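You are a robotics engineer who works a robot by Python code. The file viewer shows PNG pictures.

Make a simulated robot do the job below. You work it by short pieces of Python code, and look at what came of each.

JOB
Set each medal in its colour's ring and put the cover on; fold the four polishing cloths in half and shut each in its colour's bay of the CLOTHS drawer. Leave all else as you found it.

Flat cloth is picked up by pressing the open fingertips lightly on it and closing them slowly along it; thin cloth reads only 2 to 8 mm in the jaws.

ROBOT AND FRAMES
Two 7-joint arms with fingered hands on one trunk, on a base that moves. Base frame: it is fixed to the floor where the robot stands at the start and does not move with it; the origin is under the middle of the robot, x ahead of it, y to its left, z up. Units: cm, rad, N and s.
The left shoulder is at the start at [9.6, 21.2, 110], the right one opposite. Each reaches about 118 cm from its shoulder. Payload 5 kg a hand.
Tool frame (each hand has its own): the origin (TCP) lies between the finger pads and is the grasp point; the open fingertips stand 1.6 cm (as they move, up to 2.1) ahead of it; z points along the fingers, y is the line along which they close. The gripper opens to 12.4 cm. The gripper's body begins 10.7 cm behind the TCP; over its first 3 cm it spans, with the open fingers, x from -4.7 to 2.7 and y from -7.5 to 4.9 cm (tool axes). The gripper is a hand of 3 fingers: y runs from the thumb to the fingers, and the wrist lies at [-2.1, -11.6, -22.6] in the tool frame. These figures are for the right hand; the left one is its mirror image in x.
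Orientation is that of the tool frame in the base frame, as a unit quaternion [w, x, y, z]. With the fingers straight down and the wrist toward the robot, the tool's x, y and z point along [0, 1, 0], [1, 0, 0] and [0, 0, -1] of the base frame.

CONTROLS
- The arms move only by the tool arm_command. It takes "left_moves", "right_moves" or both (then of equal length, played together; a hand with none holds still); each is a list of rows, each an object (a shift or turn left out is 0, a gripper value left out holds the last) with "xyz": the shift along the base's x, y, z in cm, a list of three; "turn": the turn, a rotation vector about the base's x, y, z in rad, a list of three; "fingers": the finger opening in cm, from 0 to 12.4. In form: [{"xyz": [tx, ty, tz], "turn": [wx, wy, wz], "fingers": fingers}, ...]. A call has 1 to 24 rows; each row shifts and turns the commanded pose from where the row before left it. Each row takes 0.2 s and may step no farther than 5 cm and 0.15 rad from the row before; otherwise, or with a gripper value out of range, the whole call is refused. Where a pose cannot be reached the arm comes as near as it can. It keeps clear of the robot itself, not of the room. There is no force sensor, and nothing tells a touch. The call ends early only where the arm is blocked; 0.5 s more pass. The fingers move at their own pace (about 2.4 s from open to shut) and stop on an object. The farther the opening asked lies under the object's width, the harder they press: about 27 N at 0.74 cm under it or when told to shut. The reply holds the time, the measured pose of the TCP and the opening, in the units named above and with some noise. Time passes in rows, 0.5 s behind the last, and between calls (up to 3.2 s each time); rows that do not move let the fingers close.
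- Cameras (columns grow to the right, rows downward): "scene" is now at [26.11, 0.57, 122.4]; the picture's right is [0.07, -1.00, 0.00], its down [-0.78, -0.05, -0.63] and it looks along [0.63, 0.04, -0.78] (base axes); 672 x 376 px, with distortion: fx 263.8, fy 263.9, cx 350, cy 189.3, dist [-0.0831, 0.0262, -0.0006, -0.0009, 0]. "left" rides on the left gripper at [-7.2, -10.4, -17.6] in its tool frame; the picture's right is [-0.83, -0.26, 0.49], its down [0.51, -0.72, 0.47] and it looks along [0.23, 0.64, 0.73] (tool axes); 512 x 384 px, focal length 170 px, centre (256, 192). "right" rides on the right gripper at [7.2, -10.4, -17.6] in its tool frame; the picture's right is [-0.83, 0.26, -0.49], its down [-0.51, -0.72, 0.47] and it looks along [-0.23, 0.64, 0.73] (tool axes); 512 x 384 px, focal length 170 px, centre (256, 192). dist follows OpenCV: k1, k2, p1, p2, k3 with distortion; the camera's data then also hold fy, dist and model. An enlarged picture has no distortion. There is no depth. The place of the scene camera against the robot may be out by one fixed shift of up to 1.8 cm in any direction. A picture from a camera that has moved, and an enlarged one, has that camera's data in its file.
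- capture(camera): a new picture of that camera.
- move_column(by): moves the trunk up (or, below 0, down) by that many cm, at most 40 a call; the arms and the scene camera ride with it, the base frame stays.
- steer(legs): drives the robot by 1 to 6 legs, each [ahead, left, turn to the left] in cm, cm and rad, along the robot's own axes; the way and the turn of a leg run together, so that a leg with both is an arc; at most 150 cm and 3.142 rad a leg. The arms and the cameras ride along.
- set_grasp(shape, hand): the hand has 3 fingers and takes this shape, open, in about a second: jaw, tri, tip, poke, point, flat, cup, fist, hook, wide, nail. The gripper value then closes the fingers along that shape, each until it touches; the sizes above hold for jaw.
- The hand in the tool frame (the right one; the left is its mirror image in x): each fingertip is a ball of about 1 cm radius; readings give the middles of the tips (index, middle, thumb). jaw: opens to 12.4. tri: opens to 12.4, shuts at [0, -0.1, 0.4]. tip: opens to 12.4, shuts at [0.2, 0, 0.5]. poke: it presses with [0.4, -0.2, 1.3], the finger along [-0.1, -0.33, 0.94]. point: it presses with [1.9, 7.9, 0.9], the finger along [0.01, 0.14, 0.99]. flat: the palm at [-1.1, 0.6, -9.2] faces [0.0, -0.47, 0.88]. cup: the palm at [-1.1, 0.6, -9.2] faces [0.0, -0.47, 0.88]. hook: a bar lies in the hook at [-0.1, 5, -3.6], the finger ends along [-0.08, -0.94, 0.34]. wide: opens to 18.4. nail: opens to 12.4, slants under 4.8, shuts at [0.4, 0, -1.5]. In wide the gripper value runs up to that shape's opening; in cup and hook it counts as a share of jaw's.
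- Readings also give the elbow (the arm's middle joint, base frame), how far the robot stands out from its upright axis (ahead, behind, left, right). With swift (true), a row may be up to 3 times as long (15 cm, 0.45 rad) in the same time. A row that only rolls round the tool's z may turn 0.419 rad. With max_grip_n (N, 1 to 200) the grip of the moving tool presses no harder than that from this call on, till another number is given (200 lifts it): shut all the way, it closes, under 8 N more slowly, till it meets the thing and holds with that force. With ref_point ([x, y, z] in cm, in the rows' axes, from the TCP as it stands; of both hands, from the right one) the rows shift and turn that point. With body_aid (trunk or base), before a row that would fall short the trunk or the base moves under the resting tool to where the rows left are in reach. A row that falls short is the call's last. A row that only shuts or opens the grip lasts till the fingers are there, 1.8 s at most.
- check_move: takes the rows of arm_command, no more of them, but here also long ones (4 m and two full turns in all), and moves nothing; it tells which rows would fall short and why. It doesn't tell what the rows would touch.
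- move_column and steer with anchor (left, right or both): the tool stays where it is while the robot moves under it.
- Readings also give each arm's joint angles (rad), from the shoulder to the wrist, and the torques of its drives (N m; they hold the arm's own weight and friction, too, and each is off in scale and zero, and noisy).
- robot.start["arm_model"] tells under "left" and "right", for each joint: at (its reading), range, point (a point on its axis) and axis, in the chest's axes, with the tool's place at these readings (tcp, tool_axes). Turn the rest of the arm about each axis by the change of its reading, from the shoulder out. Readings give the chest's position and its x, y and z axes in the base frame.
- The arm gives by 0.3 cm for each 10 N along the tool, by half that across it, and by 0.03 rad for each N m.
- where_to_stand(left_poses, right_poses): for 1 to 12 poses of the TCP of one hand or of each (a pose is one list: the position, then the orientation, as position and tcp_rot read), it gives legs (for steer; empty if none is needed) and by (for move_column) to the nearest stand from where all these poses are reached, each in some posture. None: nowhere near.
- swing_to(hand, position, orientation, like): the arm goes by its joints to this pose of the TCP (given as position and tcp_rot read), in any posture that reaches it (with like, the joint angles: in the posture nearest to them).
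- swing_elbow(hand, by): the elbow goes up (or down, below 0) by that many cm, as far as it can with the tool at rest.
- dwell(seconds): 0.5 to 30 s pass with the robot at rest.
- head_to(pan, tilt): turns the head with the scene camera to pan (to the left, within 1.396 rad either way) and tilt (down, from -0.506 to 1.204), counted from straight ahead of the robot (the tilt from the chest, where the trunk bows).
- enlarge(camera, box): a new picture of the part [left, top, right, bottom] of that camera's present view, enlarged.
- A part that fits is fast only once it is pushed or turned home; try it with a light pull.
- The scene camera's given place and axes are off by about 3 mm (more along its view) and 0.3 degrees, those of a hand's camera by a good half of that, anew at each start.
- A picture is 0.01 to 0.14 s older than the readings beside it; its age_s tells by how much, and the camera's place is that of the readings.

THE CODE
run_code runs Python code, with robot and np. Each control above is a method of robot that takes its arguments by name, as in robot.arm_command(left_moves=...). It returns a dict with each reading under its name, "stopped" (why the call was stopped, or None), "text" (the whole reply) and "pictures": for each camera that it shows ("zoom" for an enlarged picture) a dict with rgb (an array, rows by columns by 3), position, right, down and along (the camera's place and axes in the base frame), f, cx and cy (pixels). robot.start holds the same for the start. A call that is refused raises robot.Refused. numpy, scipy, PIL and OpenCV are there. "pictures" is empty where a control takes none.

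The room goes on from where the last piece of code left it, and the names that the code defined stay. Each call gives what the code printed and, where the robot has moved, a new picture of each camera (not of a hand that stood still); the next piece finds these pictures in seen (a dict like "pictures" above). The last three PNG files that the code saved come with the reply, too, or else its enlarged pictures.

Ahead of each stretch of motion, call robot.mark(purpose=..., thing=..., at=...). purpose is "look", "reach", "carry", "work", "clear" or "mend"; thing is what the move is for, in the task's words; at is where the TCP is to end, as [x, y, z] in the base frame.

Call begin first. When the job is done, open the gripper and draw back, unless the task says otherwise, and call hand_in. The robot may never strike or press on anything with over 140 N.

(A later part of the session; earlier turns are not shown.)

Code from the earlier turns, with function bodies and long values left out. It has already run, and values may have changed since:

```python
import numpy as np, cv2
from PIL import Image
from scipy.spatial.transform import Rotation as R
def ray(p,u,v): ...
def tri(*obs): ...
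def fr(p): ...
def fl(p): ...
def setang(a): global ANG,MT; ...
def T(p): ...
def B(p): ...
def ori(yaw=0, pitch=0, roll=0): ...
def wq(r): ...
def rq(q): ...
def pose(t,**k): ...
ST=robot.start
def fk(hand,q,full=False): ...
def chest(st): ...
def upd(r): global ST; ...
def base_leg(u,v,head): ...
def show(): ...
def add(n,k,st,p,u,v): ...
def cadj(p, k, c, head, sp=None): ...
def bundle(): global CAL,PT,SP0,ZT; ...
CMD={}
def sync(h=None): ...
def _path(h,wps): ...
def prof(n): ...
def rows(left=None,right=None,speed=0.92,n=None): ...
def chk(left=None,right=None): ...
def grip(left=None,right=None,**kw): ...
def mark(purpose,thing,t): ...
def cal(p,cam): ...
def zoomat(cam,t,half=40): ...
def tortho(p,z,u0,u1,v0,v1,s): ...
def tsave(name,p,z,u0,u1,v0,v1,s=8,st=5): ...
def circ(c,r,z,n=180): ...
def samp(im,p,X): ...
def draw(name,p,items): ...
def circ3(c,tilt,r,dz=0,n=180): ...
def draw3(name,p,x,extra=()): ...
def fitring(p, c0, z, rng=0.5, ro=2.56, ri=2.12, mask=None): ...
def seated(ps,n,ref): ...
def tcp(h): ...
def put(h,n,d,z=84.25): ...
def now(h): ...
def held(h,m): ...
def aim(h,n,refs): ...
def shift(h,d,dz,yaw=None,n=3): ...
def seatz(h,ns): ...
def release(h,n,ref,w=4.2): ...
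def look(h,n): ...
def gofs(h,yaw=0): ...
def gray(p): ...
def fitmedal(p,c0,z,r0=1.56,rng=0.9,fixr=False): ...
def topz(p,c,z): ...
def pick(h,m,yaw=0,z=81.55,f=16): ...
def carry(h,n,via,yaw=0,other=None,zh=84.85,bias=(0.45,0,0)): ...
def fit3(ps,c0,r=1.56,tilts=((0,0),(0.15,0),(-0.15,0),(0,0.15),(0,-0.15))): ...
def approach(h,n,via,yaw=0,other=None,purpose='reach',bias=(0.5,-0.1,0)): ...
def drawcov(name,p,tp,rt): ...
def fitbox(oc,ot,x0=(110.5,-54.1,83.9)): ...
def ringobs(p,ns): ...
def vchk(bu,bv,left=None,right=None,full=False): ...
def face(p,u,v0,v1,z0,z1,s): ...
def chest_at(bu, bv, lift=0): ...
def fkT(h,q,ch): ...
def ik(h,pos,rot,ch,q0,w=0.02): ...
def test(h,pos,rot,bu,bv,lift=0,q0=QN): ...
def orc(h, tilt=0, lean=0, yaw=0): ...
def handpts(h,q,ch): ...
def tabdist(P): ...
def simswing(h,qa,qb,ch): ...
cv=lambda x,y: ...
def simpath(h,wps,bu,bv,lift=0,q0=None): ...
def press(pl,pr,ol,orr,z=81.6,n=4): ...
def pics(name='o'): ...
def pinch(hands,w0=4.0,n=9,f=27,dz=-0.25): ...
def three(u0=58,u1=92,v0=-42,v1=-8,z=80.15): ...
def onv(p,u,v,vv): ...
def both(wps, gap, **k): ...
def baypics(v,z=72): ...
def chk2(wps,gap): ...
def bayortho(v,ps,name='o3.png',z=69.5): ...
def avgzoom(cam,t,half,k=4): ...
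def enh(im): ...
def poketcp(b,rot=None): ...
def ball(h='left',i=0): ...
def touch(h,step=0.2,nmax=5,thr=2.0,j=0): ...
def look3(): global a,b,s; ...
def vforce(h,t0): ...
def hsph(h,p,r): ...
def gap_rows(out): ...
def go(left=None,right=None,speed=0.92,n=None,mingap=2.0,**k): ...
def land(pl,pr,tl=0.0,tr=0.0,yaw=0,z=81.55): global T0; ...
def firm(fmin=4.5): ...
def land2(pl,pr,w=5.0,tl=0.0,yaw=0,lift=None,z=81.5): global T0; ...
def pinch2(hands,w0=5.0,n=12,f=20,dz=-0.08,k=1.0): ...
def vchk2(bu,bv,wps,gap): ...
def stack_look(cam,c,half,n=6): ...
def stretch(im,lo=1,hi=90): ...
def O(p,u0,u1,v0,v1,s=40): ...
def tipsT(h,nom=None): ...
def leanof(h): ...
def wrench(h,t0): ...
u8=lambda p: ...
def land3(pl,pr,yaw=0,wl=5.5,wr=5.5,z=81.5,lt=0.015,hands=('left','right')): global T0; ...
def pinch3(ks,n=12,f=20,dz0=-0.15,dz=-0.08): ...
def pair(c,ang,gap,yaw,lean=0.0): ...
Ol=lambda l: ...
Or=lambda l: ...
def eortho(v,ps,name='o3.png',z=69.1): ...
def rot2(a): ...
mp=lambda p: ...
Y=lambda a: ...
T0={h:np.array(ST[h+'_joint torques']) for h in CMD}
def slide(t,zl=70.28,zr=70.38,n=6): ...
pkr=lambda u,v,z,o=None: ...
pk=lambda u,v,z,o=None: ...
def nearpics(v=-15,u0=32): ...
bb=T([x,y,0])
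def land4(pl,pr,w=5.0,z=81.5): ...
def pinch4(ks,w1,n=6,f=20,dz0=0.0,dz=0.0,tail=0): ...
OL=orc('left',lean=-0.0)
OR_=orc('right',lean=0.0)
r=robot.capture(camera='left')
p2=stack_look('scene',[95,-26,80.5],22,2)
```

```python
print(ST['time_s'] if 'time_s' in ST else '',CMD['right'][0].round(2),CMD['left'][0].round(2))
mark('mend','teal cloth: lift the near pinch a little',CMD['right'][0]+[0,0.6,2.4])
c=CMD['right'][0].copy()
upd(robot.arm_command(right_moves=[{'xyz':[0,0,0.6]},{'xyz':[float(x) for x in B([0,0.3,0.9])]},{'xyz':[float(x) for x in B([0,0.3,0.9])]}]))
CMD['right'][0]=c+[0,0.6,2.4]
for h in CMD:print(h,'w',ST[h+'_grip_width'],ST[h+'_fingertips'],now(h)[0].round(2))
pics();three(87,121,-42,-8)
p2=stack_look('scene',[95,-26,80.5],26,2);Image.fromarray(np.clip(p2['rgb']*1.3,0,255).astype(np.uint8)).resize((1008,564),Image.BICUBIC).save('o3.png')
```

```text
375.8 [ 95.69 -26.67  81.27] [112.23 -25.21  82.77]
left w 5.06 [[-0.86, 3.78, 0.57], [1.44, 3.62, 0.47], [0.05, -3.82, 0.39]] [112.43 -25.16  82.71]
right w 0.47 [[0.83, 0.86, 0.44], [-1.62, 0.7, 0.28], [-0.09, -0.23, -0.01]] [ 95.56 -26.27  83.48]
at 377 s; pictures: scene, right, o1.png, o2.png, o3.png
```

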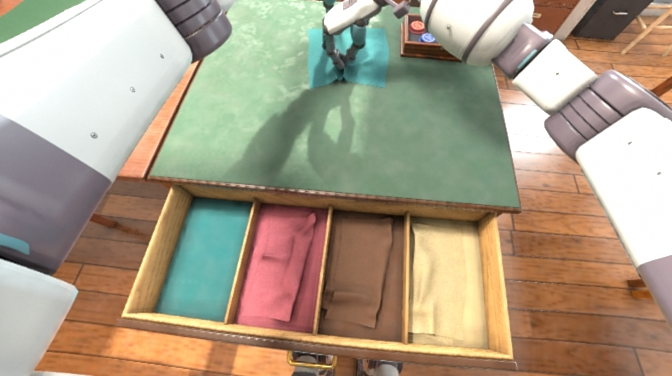

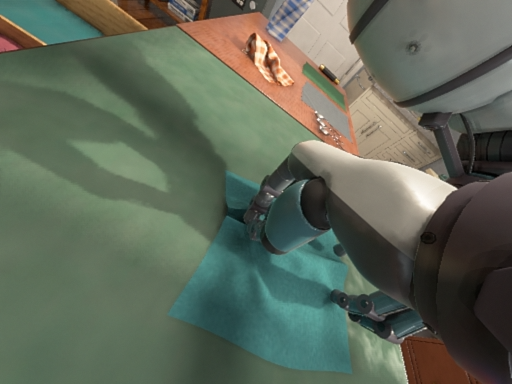

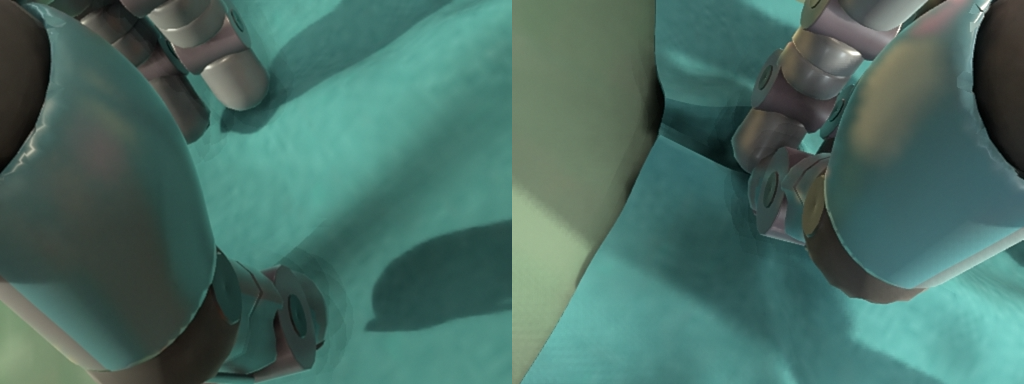

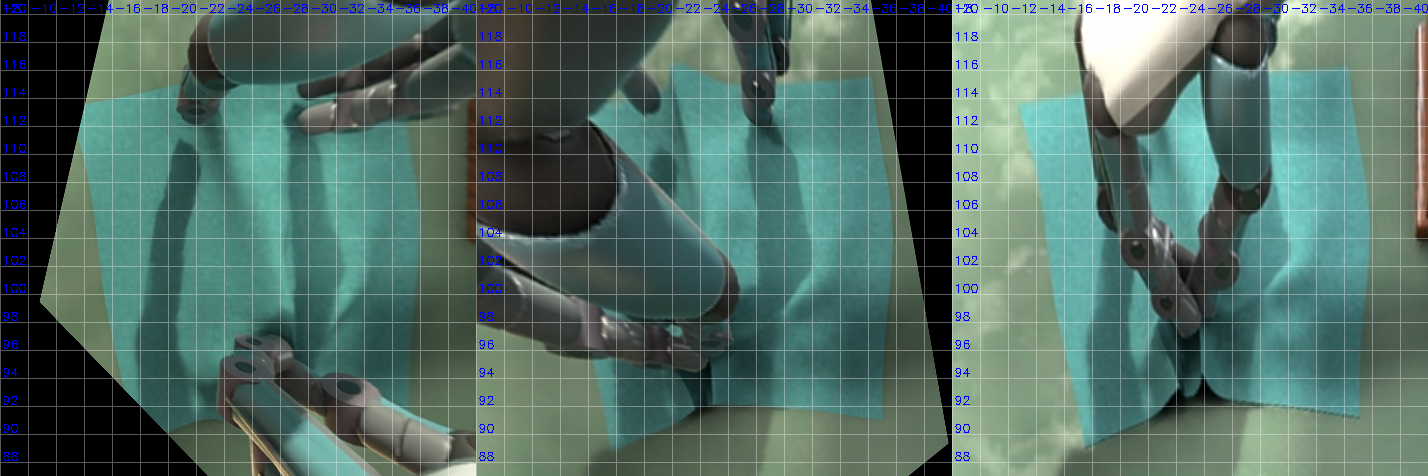

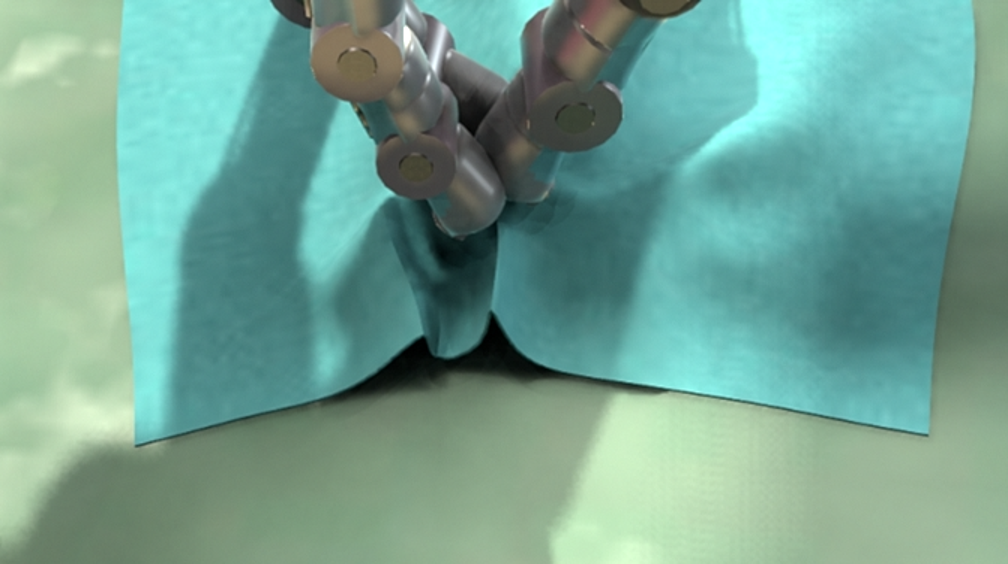

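```python
OL=orc('left',lean=-0.010)
mark('mend','teal cloth: far pinch on the ridge',[111.7,-24.8,81.6])
T0['left']=np.array(ST['left_joint torques'])
go(left=[([111.6,-24.8,82.4],OL),([111.6,-24.8,81.48],OL)],n=4)
h='left';print(h,now(h)[0].round(2),'F',vforce(h,T0[h]),leanof(h),ST[h+'_grip_width'],tipsT(h).round(2).tolist())
pics();three(87,121,-42,-8)
```

```text
left 4 rows -> [111.8  -24.84  81.73] err [ 0.2  -0.04  0.25] [ 0.006 -0.001 -0.001] w 5.12 elb [ 71.  -5. 110.]
left [111.79 -24.99  81.7 ] F 4.6 (0.0066, 0.0029, 0.01) 5.12 [[110.94, -28.53, 81.29], [113.24, -28.61, 81.25], [111.86, -21.17, 81.28]]
at 378 s; pictures: scene, left, o1.png, o2.png
```

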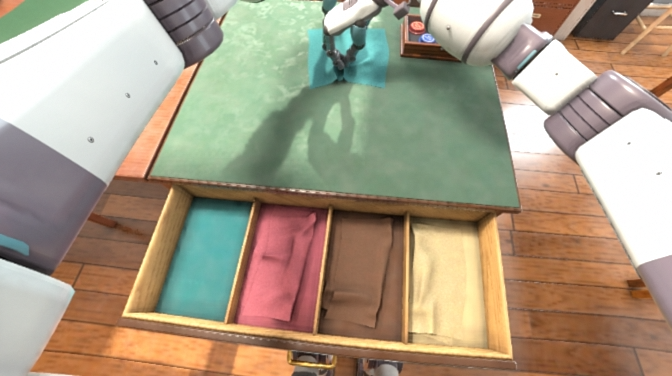

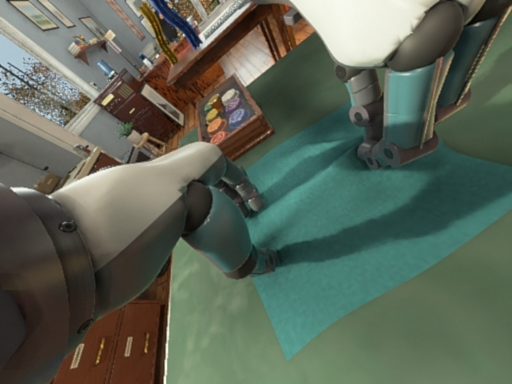

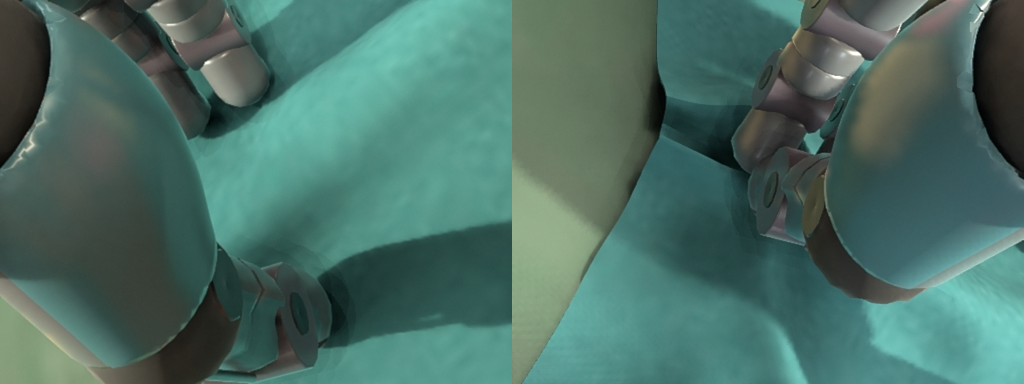

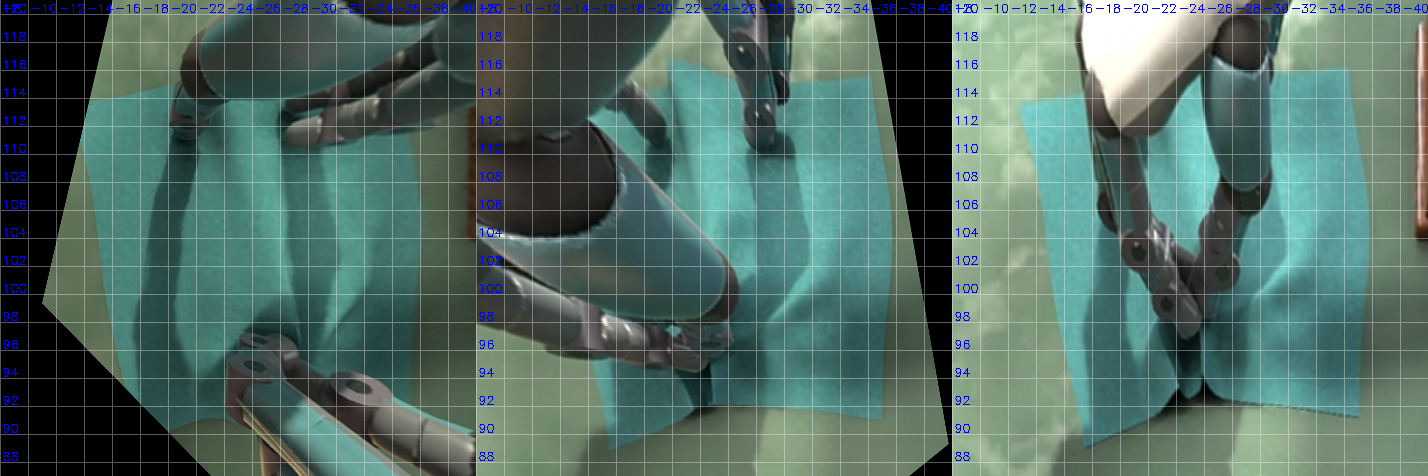

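```python
mark('work','teal cloth: pinch its midline at the far end',[111.7,-23.5,81.5])
pinch4({'left':0.5},0.0,n=12,dz=-0.1,tail=1)
print('right',ST['right_grip_width'])
pics();three(87,121,-42,-8)
```

```text
left w 0.75 [[-0.9, 1.21, 0.47], [1.52, 0.91, 0.35], [-0.12, -0.53, 0.01]] [111.65 -23.49  81.58] F 6.7 (0.0119, 0.002, 0.01)
right 0.47
at 381 s; pictures: scene, left, o1.png, o2.png
```

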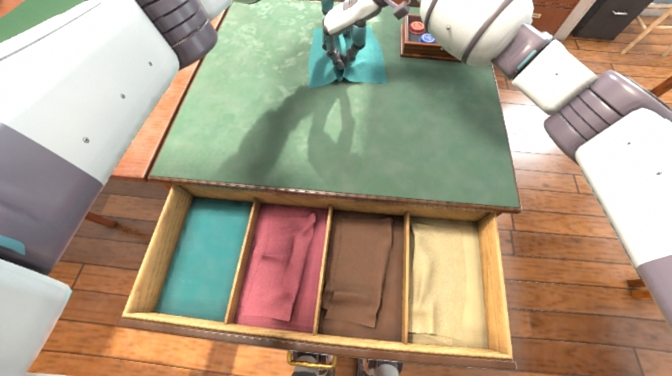

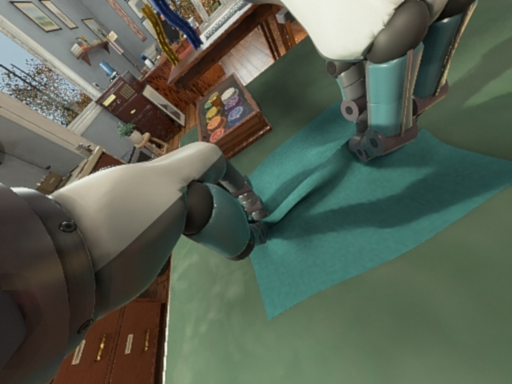

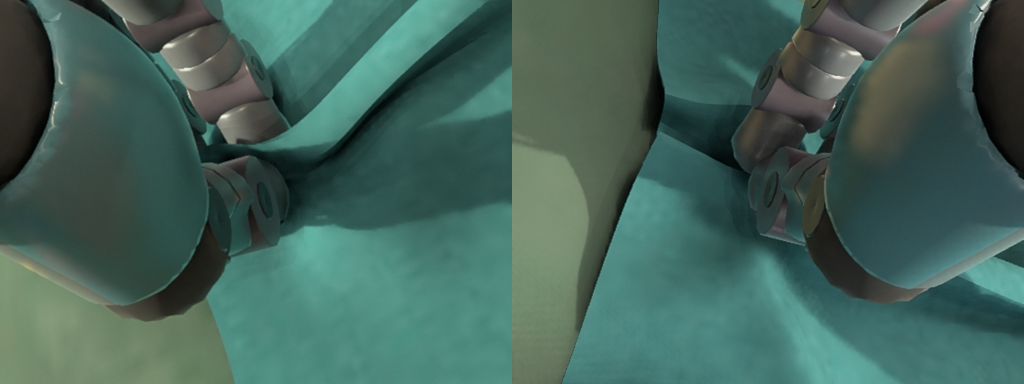

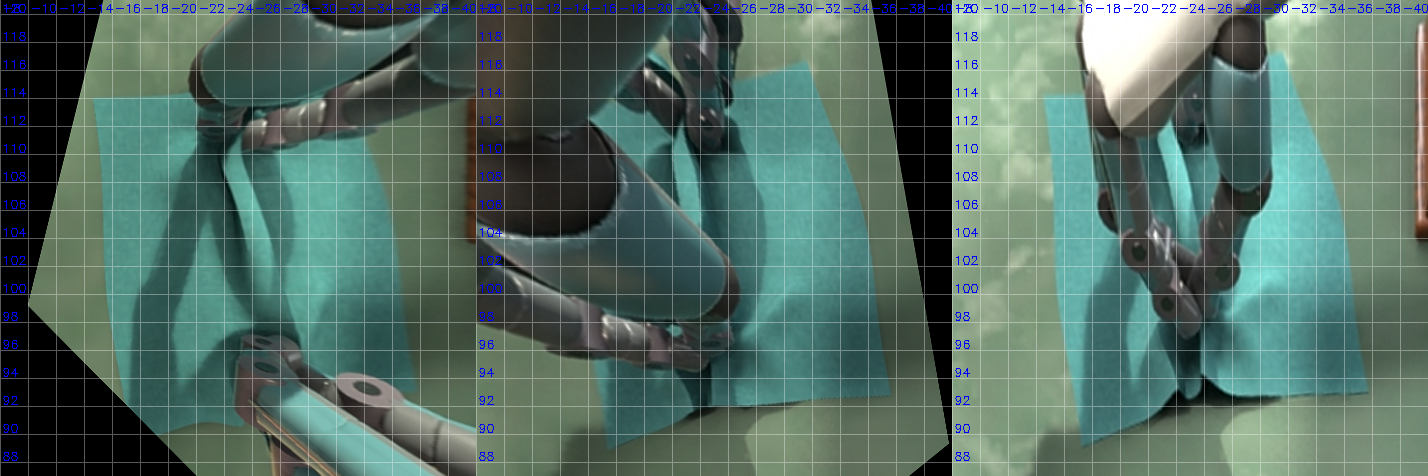

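```python
mark('carry','teal cloth: lift so that it hangs doubled',[103.6,-24.8,95.3])
L_=[([111.6,-23.7,84.0],Ol(0)),([111.6,-24.3,89],),([111.6,-24.8,94.3],)];R_=[([95.7,-25.9,85.8],Or(0)),([95.65,-25.3,90.6],),([95.6,-24.8,95.6],)]
out,end=rows(L_,R_,0.9,9)
for k in out:
    for r_ in out[k]:r_.pop('fingers',None)
print(robot.check_move(**out)['text'].split('\n')[0],gap_rows(out).min())
upd(robot.arm_command(**out));CMD.update(end)
for h in CMD:print(h,now(h)[0].round(2),ST[h+'_grip_width'],ST[h+'_fingertips'])
a=zoomat('left',now('left')[0]+[-4,0,-5],70);b=zoomat('right',now('right')[0]+[2,0,-5],70);c=zoomat('scene',[97,-25,88],45)
Image.fromarray(np.hstack([a['rgb'],b['rgb']])).save('o1.png');Image.fromarray(c['rgb']).save('o2.png')
```

```text
every row is in reach 7.350971698084912
left [111.86 -24.82  94.36] 0.23 [[-0.92, 1.04, 0.45], [1.5, 0.7, 0.36], [-0.09, -0.75, 0.14]]
right [ 95.25 -24.7   95.48] 0.0 [[0.76, 0.83, 0.45], [-1.57, 0.61, 0.51], [0.01, -0.77, 0.49]]
at 384 s; pictures: scene, right, left, o1.png, o2.png
```

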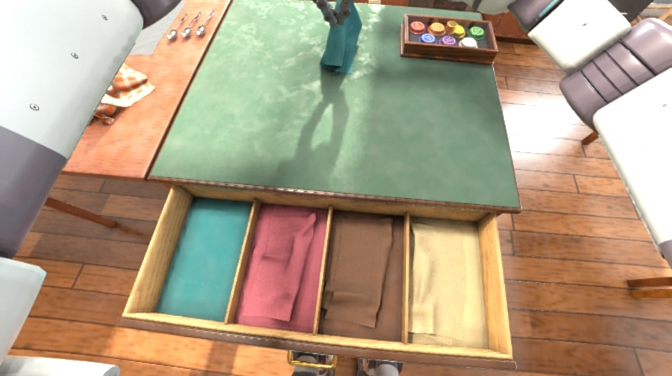

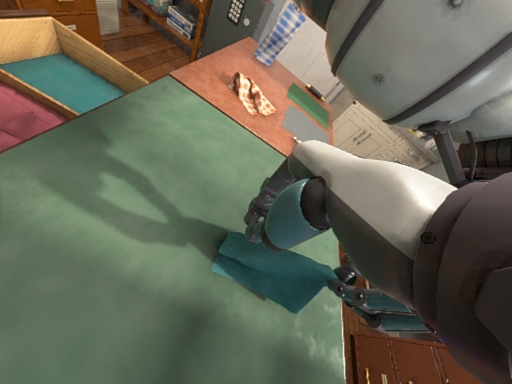

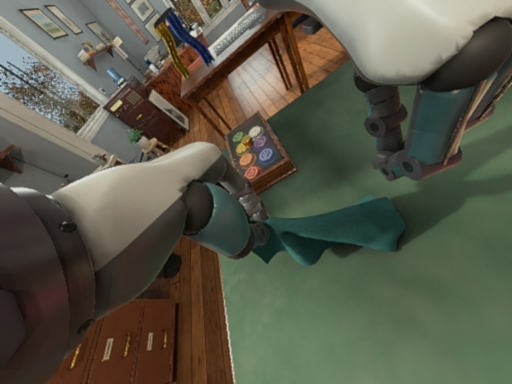

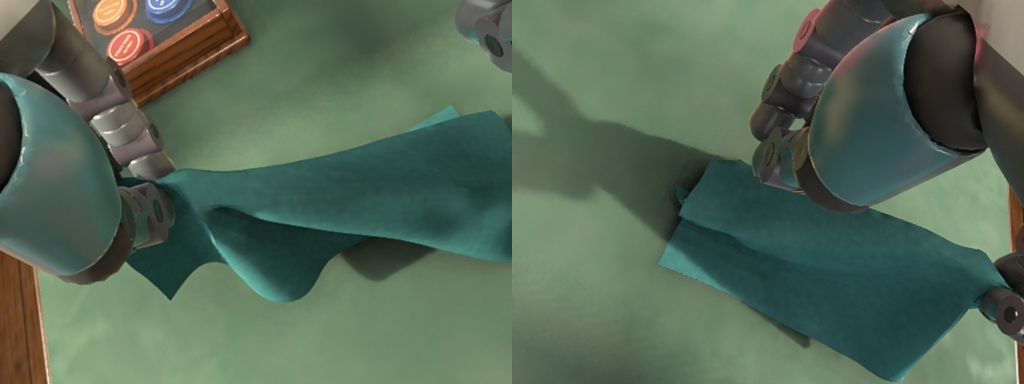

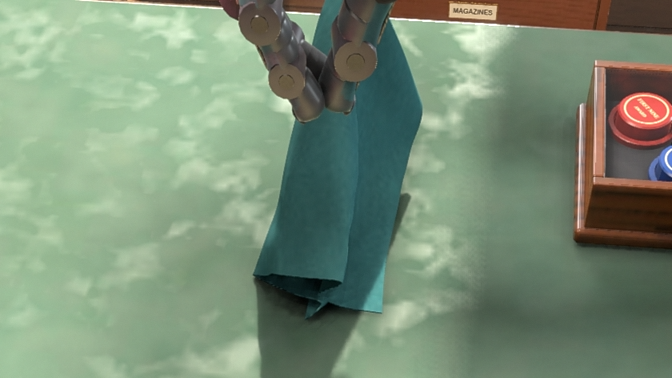

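```python
sA=stack_look('scene',[96,-25,82],22,3);bA=stack_look('right',[96,-25,82],36,3);aA=stack_look('left',[98,-24,82],42,3)
g=lambda p,k=1.7:np.clip(255*(p['rgb']*k/255)**0.8,0,255).astype(np.uint8)
Image.fromarray(g(sA,1.3)).resize((1344,752),Image.BICUBIC).save('o1.png')
Image.fromarray(g(bA)).resize((1024,768),Image.BICUBIC).save('o2.png')
Image.fromarray(g(aA)).resize((1024,768),Image.BICUBIC).save('o3.png')
```

```text
at 384 s; pictures: o1.png, o2.png, o3.png
```

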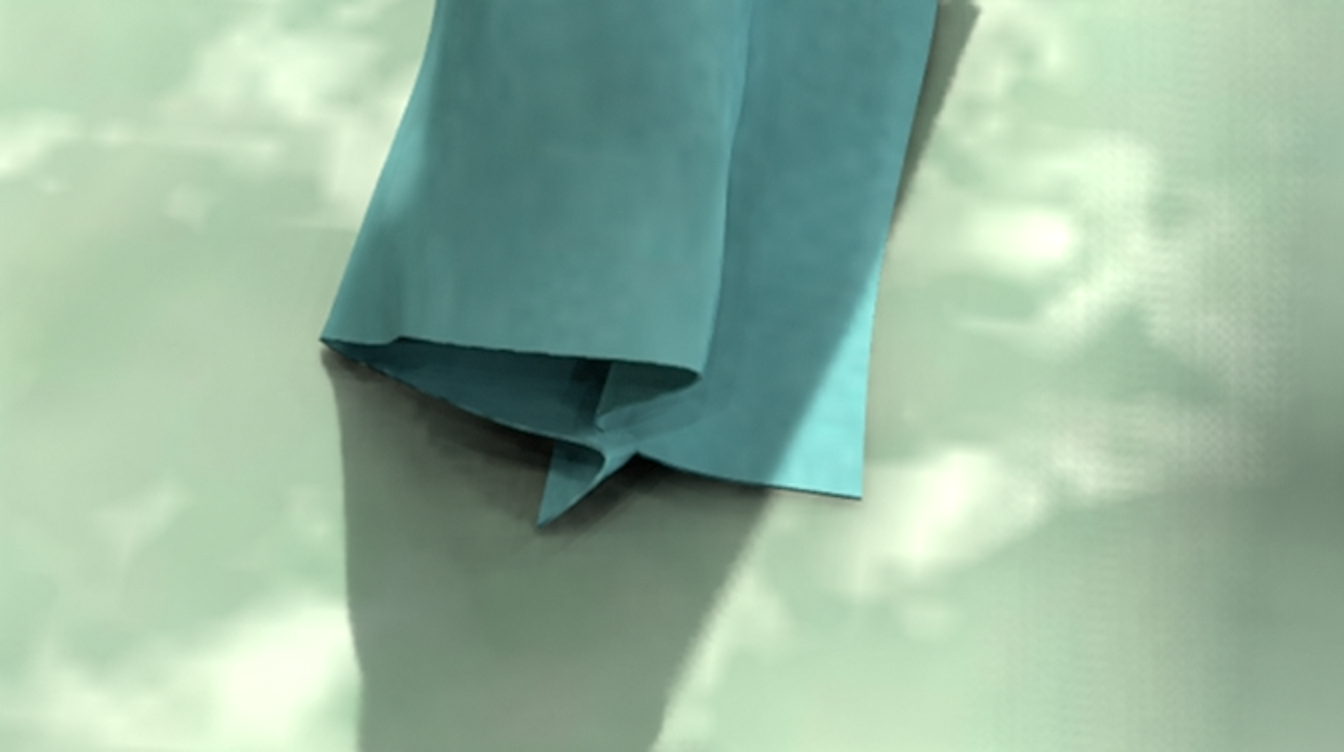

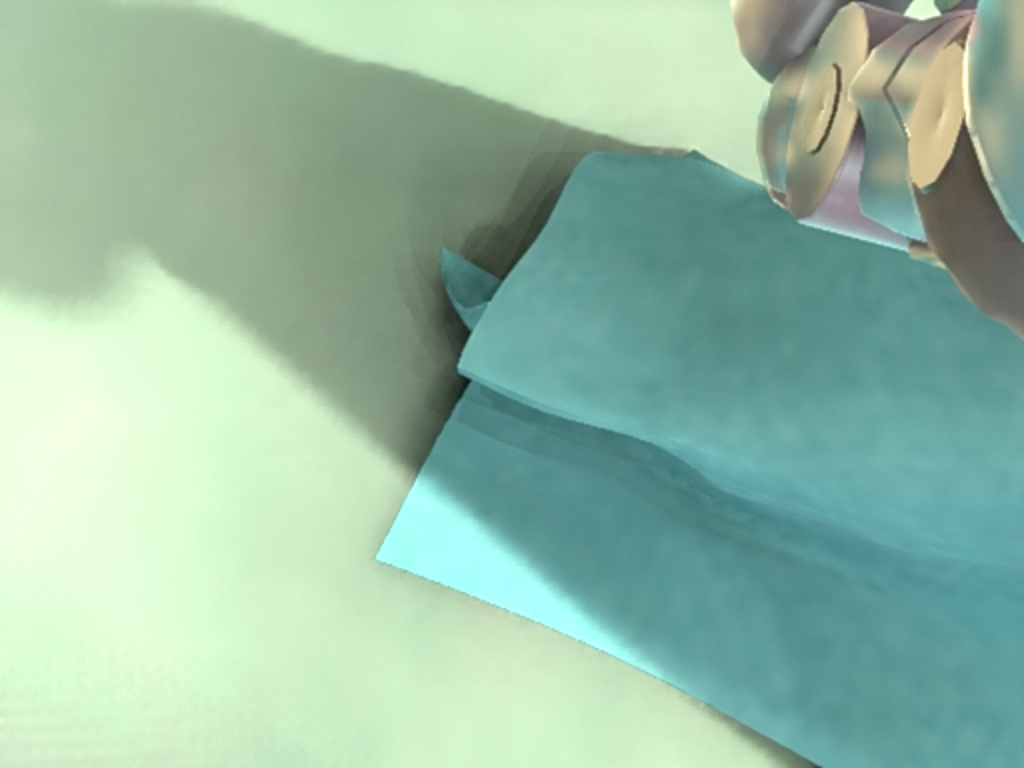

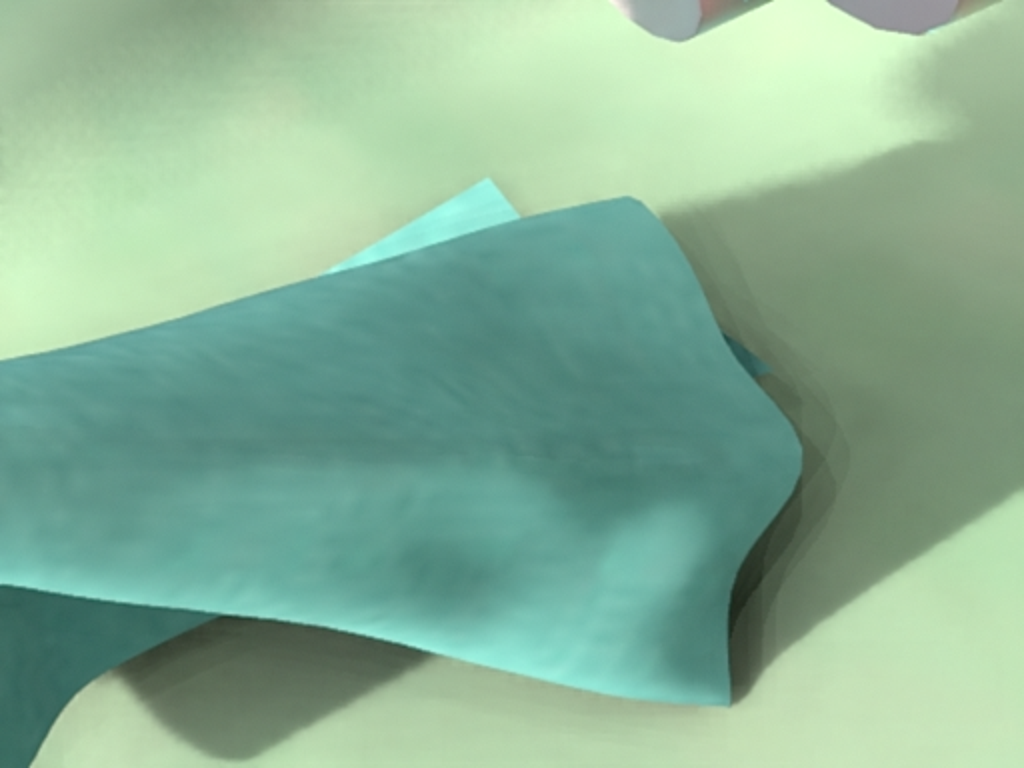

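```python
P={'A':[(862,497),(376,558),(488,179)],'D':[(698,375),(459,370),(632,198)],'E':[(400,338),(592,153),(802,455)],'F':[(322,340),(693,150),(729,705)],'H':[(538,527),(443,248),(768,374)]}
Q={}
for k,v in P.items():
    X,e=tri(*[(p,x/2,y/2) for p,(x,y) in zip((sA,bA,aA),v)]);Q[k]=T(X);print(k,Q[k].round(2),e)
def onz(p,x,y,z):
    o,d=ray(p,x,y);return T(o+d*(z-o[2])/d[2])
for k,(x,y,z) in {'B':(637,455,80.4),'C':(600,420,80.9),'G':(600,445,81.0)}.items():Q[k]=onz(sA,x/2,y/2,z);print(k,Q[k].round(2))
seq='ABCDEFGH';L=[np.linalg.norm(Q[a]-Q[b]) for a,b in zip(seq,seq[1:])];print(dict(zip(seq[1:],np.cumsum(L).round(1))))
sB=zoomat('scene',[104,-25,86],40);bB=zoomat('right',[106,-25,86],75);aB=zoomat('left',[108,-24,86],90)
Image.fromarray(np.hstack([g(aB),g(bB)])).resize((1536,576),Image.BICUBIC).save('o1.png');Image.fromarray(g(sB,1.2)).save('o2.png')
```

```text
A [ 95.51 -28.02  80.32] [0.04, 0.16, 0.14]
D [ 94.91 -25.5   82.99] [0.01, 0.08, 0.08]
E [ 95.66 -20.86  82.71] [0.22, 0.06, 0.24]
F [ 98.2  -18.75  80.34] [0.01, 0.14, 0.13]
H [ 94.38 -22.85  80.28] [0.02, 0.17, 0.16]
B [ 96.  -24.3  80.4]
C [ 96.17 -23.7   80.9 ]
G [ 95.49 -23.78  81.  ]
{'B': np.float64(3.8), 'C': np.float64(4.6), 'D': np.float64(7.6), 'E': np.float64(12.3), 'F': np.float64(16.4), 'G': np.float64(22.1), 'H': np.float64(23.7)}
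at 384 s; pictures: o1.png, o2.png
```

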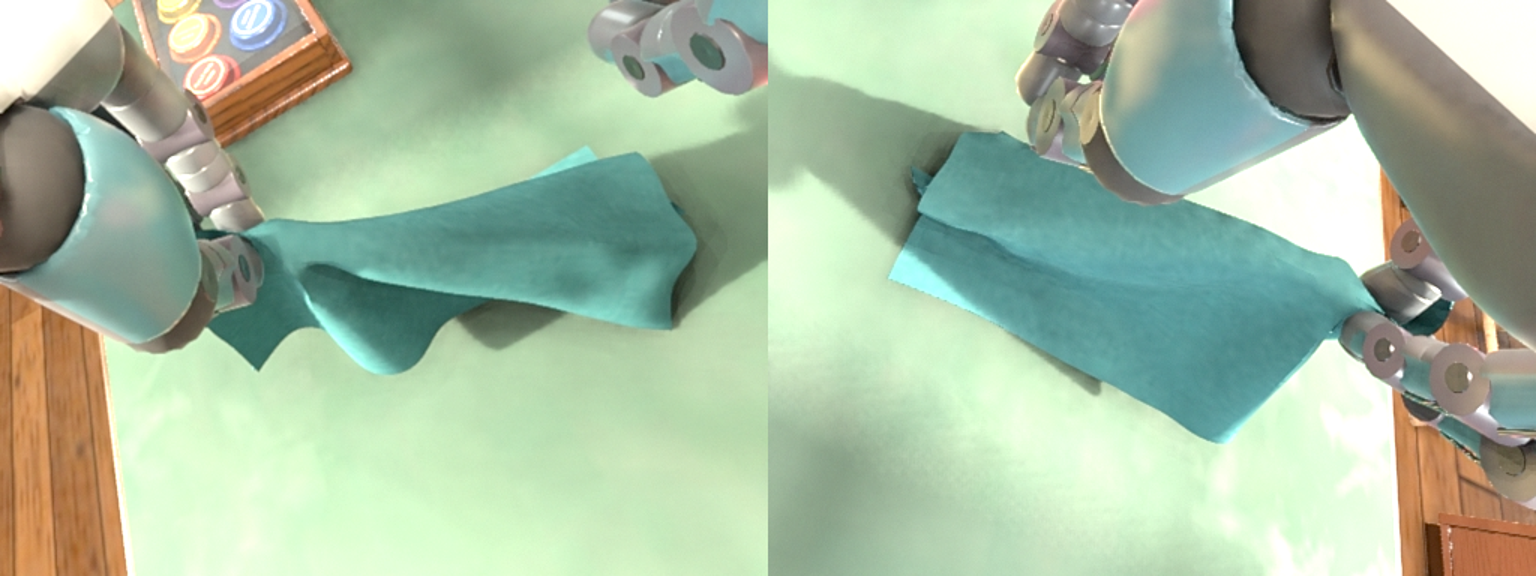

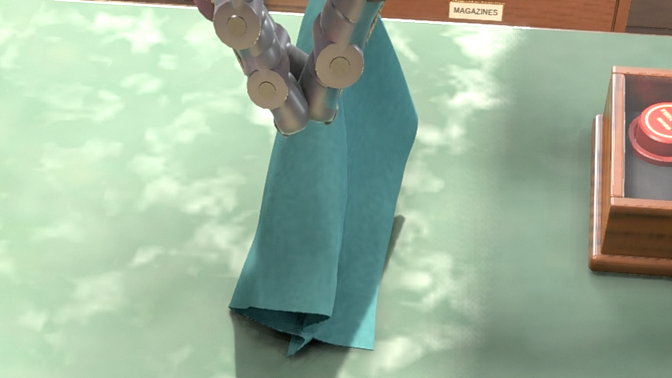

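```python
def curve_tri(p,pts,q,poly):
    poly=np.array(poly,float);t=np.linspace(0,len(poly)-1,120);Pq=np.c_[np.interp(t,range(len(poly)),poly[:,0]),np.interp(t,range(len(poly)),poly[:,1])]
    for x,y in pts:
        R_=[tri((p,x/2,y/2),(q,a/2,b/2)) for a,b in Pq];i=int(np.argmin([r[1][0] for r in R_]));print((x,y),T(R_[i][0]).round(2),R_[i][1],Pq[i].round())
print('F fold')
curve_tri(sA,[(350,265),(385,180),(415,95),(437,0)],aA,[(729,705),(620,692),(500,668),(400,645),(300,625),(200,612),(0,585)])
print('D fold (right cam)')
curve_tri(sA,[(714,300),(724,220),(735,140),(748,40)],bA,[(459,370),(560,412),(660,442),(740,500),(850,540),(1020,575)])
print('D fold (left cam silhouette)')
curve_tri(sA,[(714,300),(724,220),(735,140),(748,40)],aA,[(632,198),(520,218),(400,252),(300,282),(170,320),(0,360)])
```

```text
F fold
(350, 265) [ 99.13 -19.16  81.07] [0.01, 0.01] [663. 697.]
(385, 180) [100.18 -19.69  81.88] [0.0, 0.0] [571. 682.]
(415, 95) [101.08 -20.14  82.79] [0.01, 0.01] [493. 666.]
(437, 0) [101.9  -20.5   83.91] [0.01, 0.01] [423. 650.]
D fold (right cam)
(714, 300) [ 95.39 -25.72  83.98] [0.0, 0.0] [501. 388.]
(724, 220) [ 96.62 -25.76  84.42] [0.0, 0.0] [578. 417.]
(735, 140) [ 97.4  -25.88  85.23] [0.01, 0.01] [636. 435.]
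(748, 40) [100.71 -25.73  84.45] [0.01, 0.01] [794. 519.]
D fold (left cam silhouette)
(714, 300) [ 95.93 -25.65  83.52] [0.01, 0.01] [571. 209.]
(724, 220) [ 97.   -25.71  84.12] [0.01, 0.01] [504. 223.]
(735, 140) [ 98.2  -25.77  84.59] [0.01, 0.01] [428. 244.]
(748, 40) [ 99.75 -25.83  85.17] [0.01, 0.01] [331. 273.]
at 384 s; pictures: none, as the robot has not moved
```

```python
Dp=np.array([98.4,-25.8,84.5]);Fp=np.array([101.0,-20.1,82.8]);M=(Dp+Fp)/2
yT=(Fp-Dp)/np.linalg.norm(Fp-Dp);zT=np.array([0.28,-0.3,-0.9]);zT-=yT*(yT@zT);zT/=np.linalg.norm(zT);xT=np.cross(yT,zT)
OG=R.from_matrix(np.c_[B(xT),B(yT),B(zT)]);print(xT.round(2),yT.round(2),zT.round(2))
G=M+zT*0.05+xT*0.2
R_=[(G-7*zT,OG,8.6),(G,OG,8.6)]
print(vchk(bb[0],bb[1],right=R_+[([96.5,-24.8,94.3],Or(0))]));print(gap_rows(rows(None,R_,0.9,None)[0]).round(1))
mark('mend','teal cloth: pinch the near end again',G)
go(right=R_[:1],n=9)
go(right=R_[1:],n=5)
print(ST['right_grip_width'],tipsT('right').round(2).tolist())
def hoodpics():
    s_=stack_look('scene',[99,-23,84],26,1);b_=stack_look('right',[99.5,-23,83.5],55,1);a_=stack_look('left',[99.5,-23,83.5],50,1)
    Image.fromarray(np.hstack([g(a_),g(b_)])).resize((1536,576),Image.BICUBIC).save('o1.png');Image.fromarray(g(s_,1.2)).resize((1008,564),Image.BICUBIC).save('o2.png');return s_,b_,a_
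hp=hoodpics()
```

```text
[-0.88  0.29 -0.37] [ 0.4   0.88 -0.26] [ 0.25 -0.38 -0.89]
every row is in reach
[6.7 5.9 5.5 5.5 5.9 6.5 7.  7.6 8.  8.4]
right 9 rows -> [ 97.69 -20.08  89.74] err [-0.1   0.17 -0.03] [ 0.005 -0.001 -0.001] w 3.88 elb [ 70. -62. 109.]
right 5 rows -> [ 99.53 -22.66  83.24] err [-0.01  0.25 -0.29] [ 0.005 -0.001  0.001] w 8.45 elb [ 69. -63. 106.]
8.45 [[100.82, -18.1, 81.2], [102.96, -18.77, 82.22], [97.47, -27.51, 84.46]]
at 388 s; pictures: scene, right, o1.png, o2.png
```

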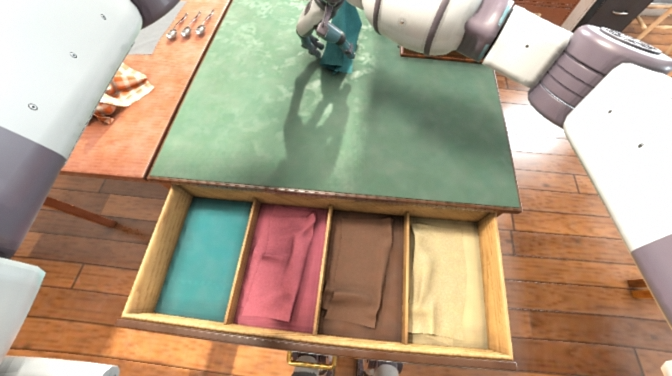

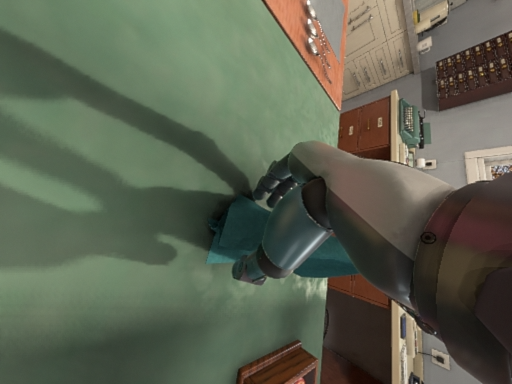

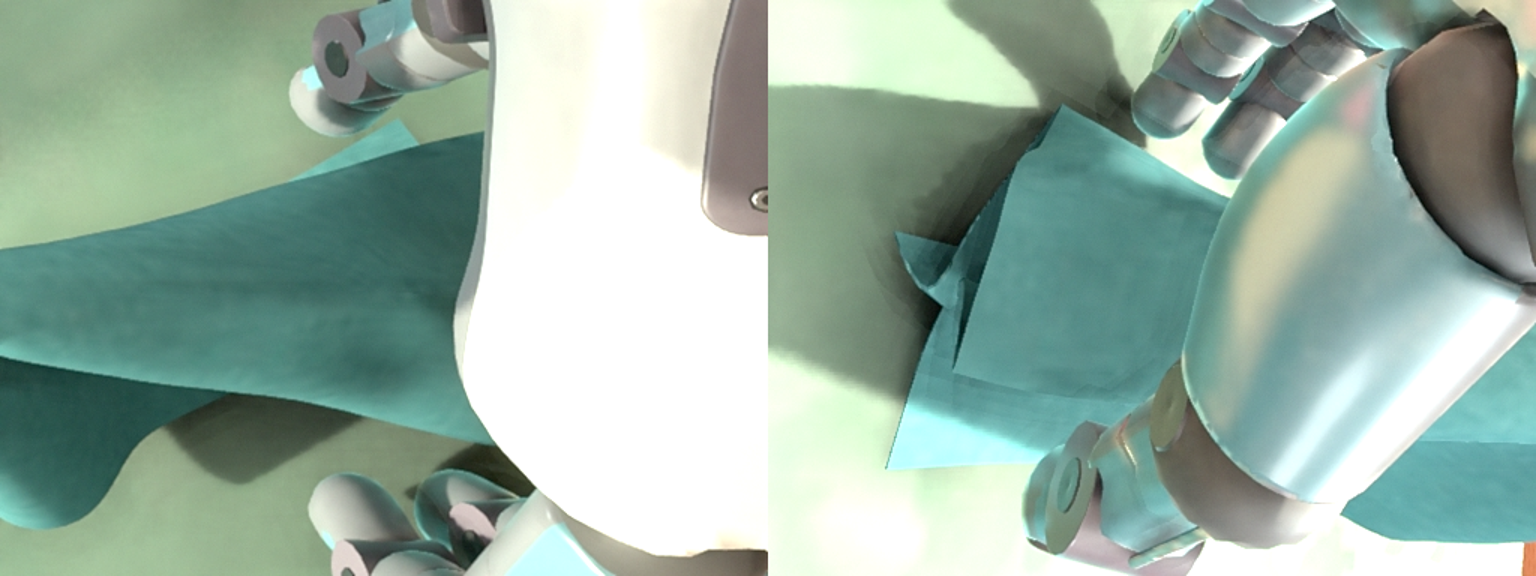

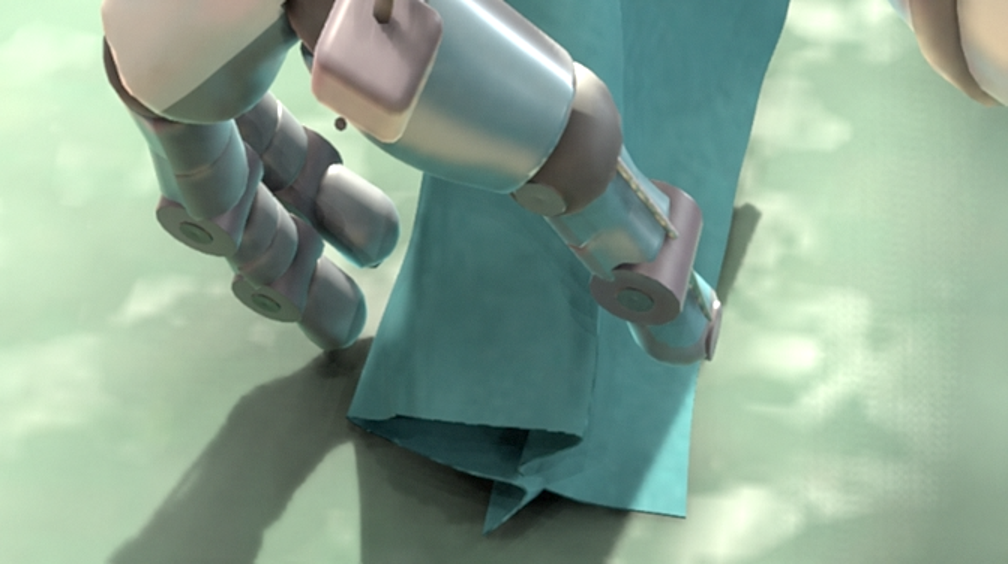

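```python
OG2=R.from_rotvec(B(-xT*0.11))*OG
print(T(OG.apply([0,1,0])).round(2),T(OG2.apply([0,1,0])).round(2))
go(right=[(CMD['right'][0]+[0,-0.2,0.15],OG2,7.0),(CMD['right'][0]+[0,-0.2,0.3],OG2,2.4)],n=9)
print(ST['right_grip_width'],tipsT('right').round(2).tolist())
hp=hoodpics()
```

```text
[ 0.4   0.88 -0.26] [ 0.37  0.91 -0.16]
right 9 rows -> [ 99.36 -23.01  83.68] err [-0.18  0.1  -0.15] [ 0.004  0.    -0.001] w 1.63 elb [ 68. -66. 105.]
1.63 [[99.05, -21.7, 82.8], [101.43, -21.84, 83.62], [98.88, -23.78, 83.59]]
at 391 s; pictures: scene, right, o1.png, o2.png
```

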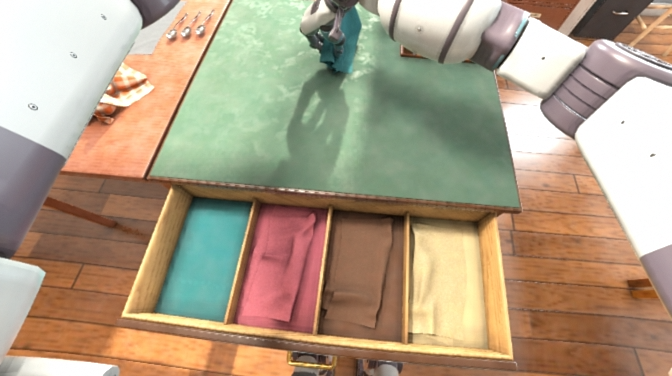

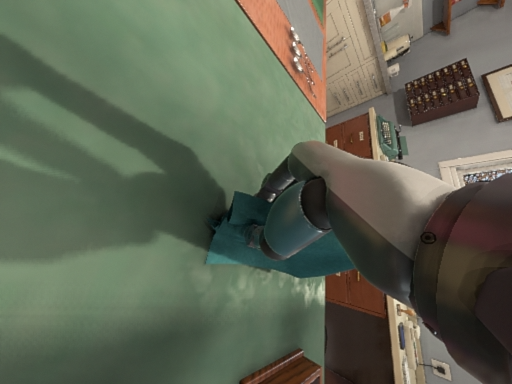

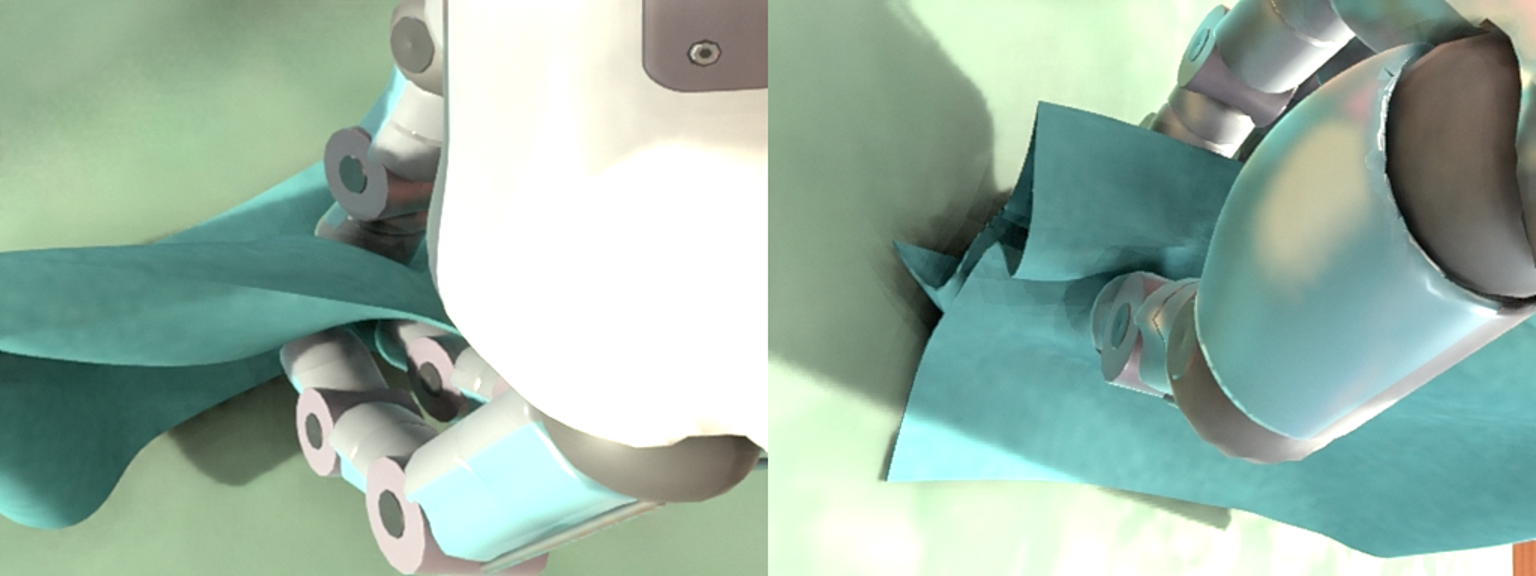

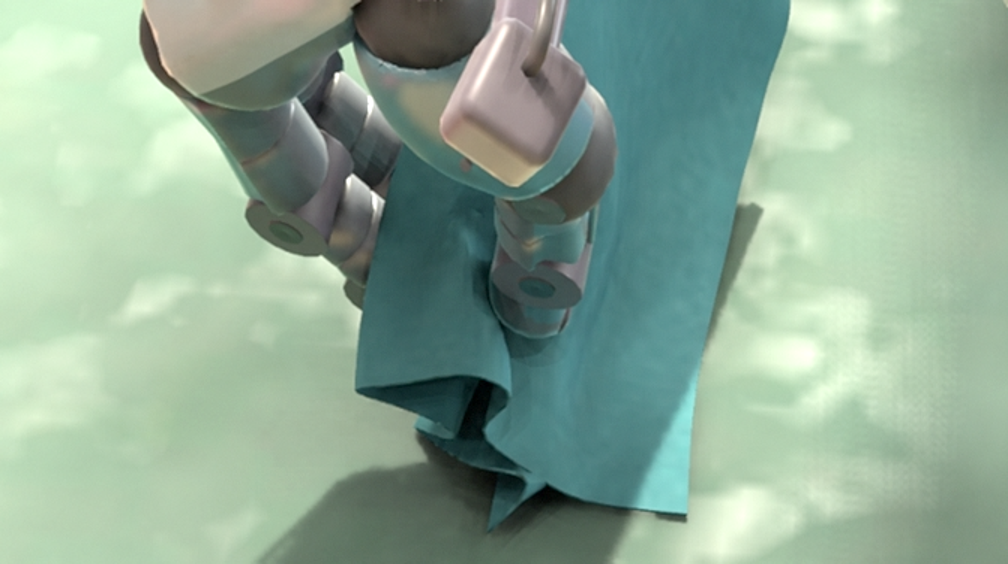

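```python
grip(right=0,max_grip_n=20)
mark('carry','teal cloth: lift so that it hangs doubled',[96.8,-24.8,94.0])
c=CMD['right'][0]
go(right=[(c+[-0.5,-0.4,3.0],OG2),([96.7,-24.8,94.2],Or(0))],n=10)
for h in CMD:print(h,now(h)[0].round(2),ST[h+'_grip_width'],ST[h+'_fingertips'])
a=zoomat('left',now('left')[0]+[-4,0,-5],70);b=zoomat('right',now('right')[0]+[2,0,-5],70);c=zoomat('scene',[97,-25,88],45)
Image.fromarray(np.hstack([g(a),g(b)])).save('o1.png');Image.fromarray(g(c,1.2)).save('o2.png')
```

```text
right w 0.02 [[0.84, 0.71, 0.61], [-1.46, 0.41, 0.48], [0.04, -1.08, 0.45]] [ 99.36 -23.01  83.68]
right 10 rows -> [ 96.65 -24.79  94.17] err [-0.05  0.01 -0.03] [ 0.002 -0.     0.001] w 0.02 elb [ 68. -68. 107.]
left [111.84 -24.87  94.31] 0.22 [[-0.92, 1.04, 0.45], [1.5, 0.7, 0.36], [-0.09, -0.75, 0.14]]
right [ 96.58 -24.8   94.15] 0.02 [[0.94, 0.65, 0.56], [-1.54, 0.36, 0.4], [-0.02, -0.91, 0.39]]
at 396 s; pictures: scene, right, o1.png, o2.png
```

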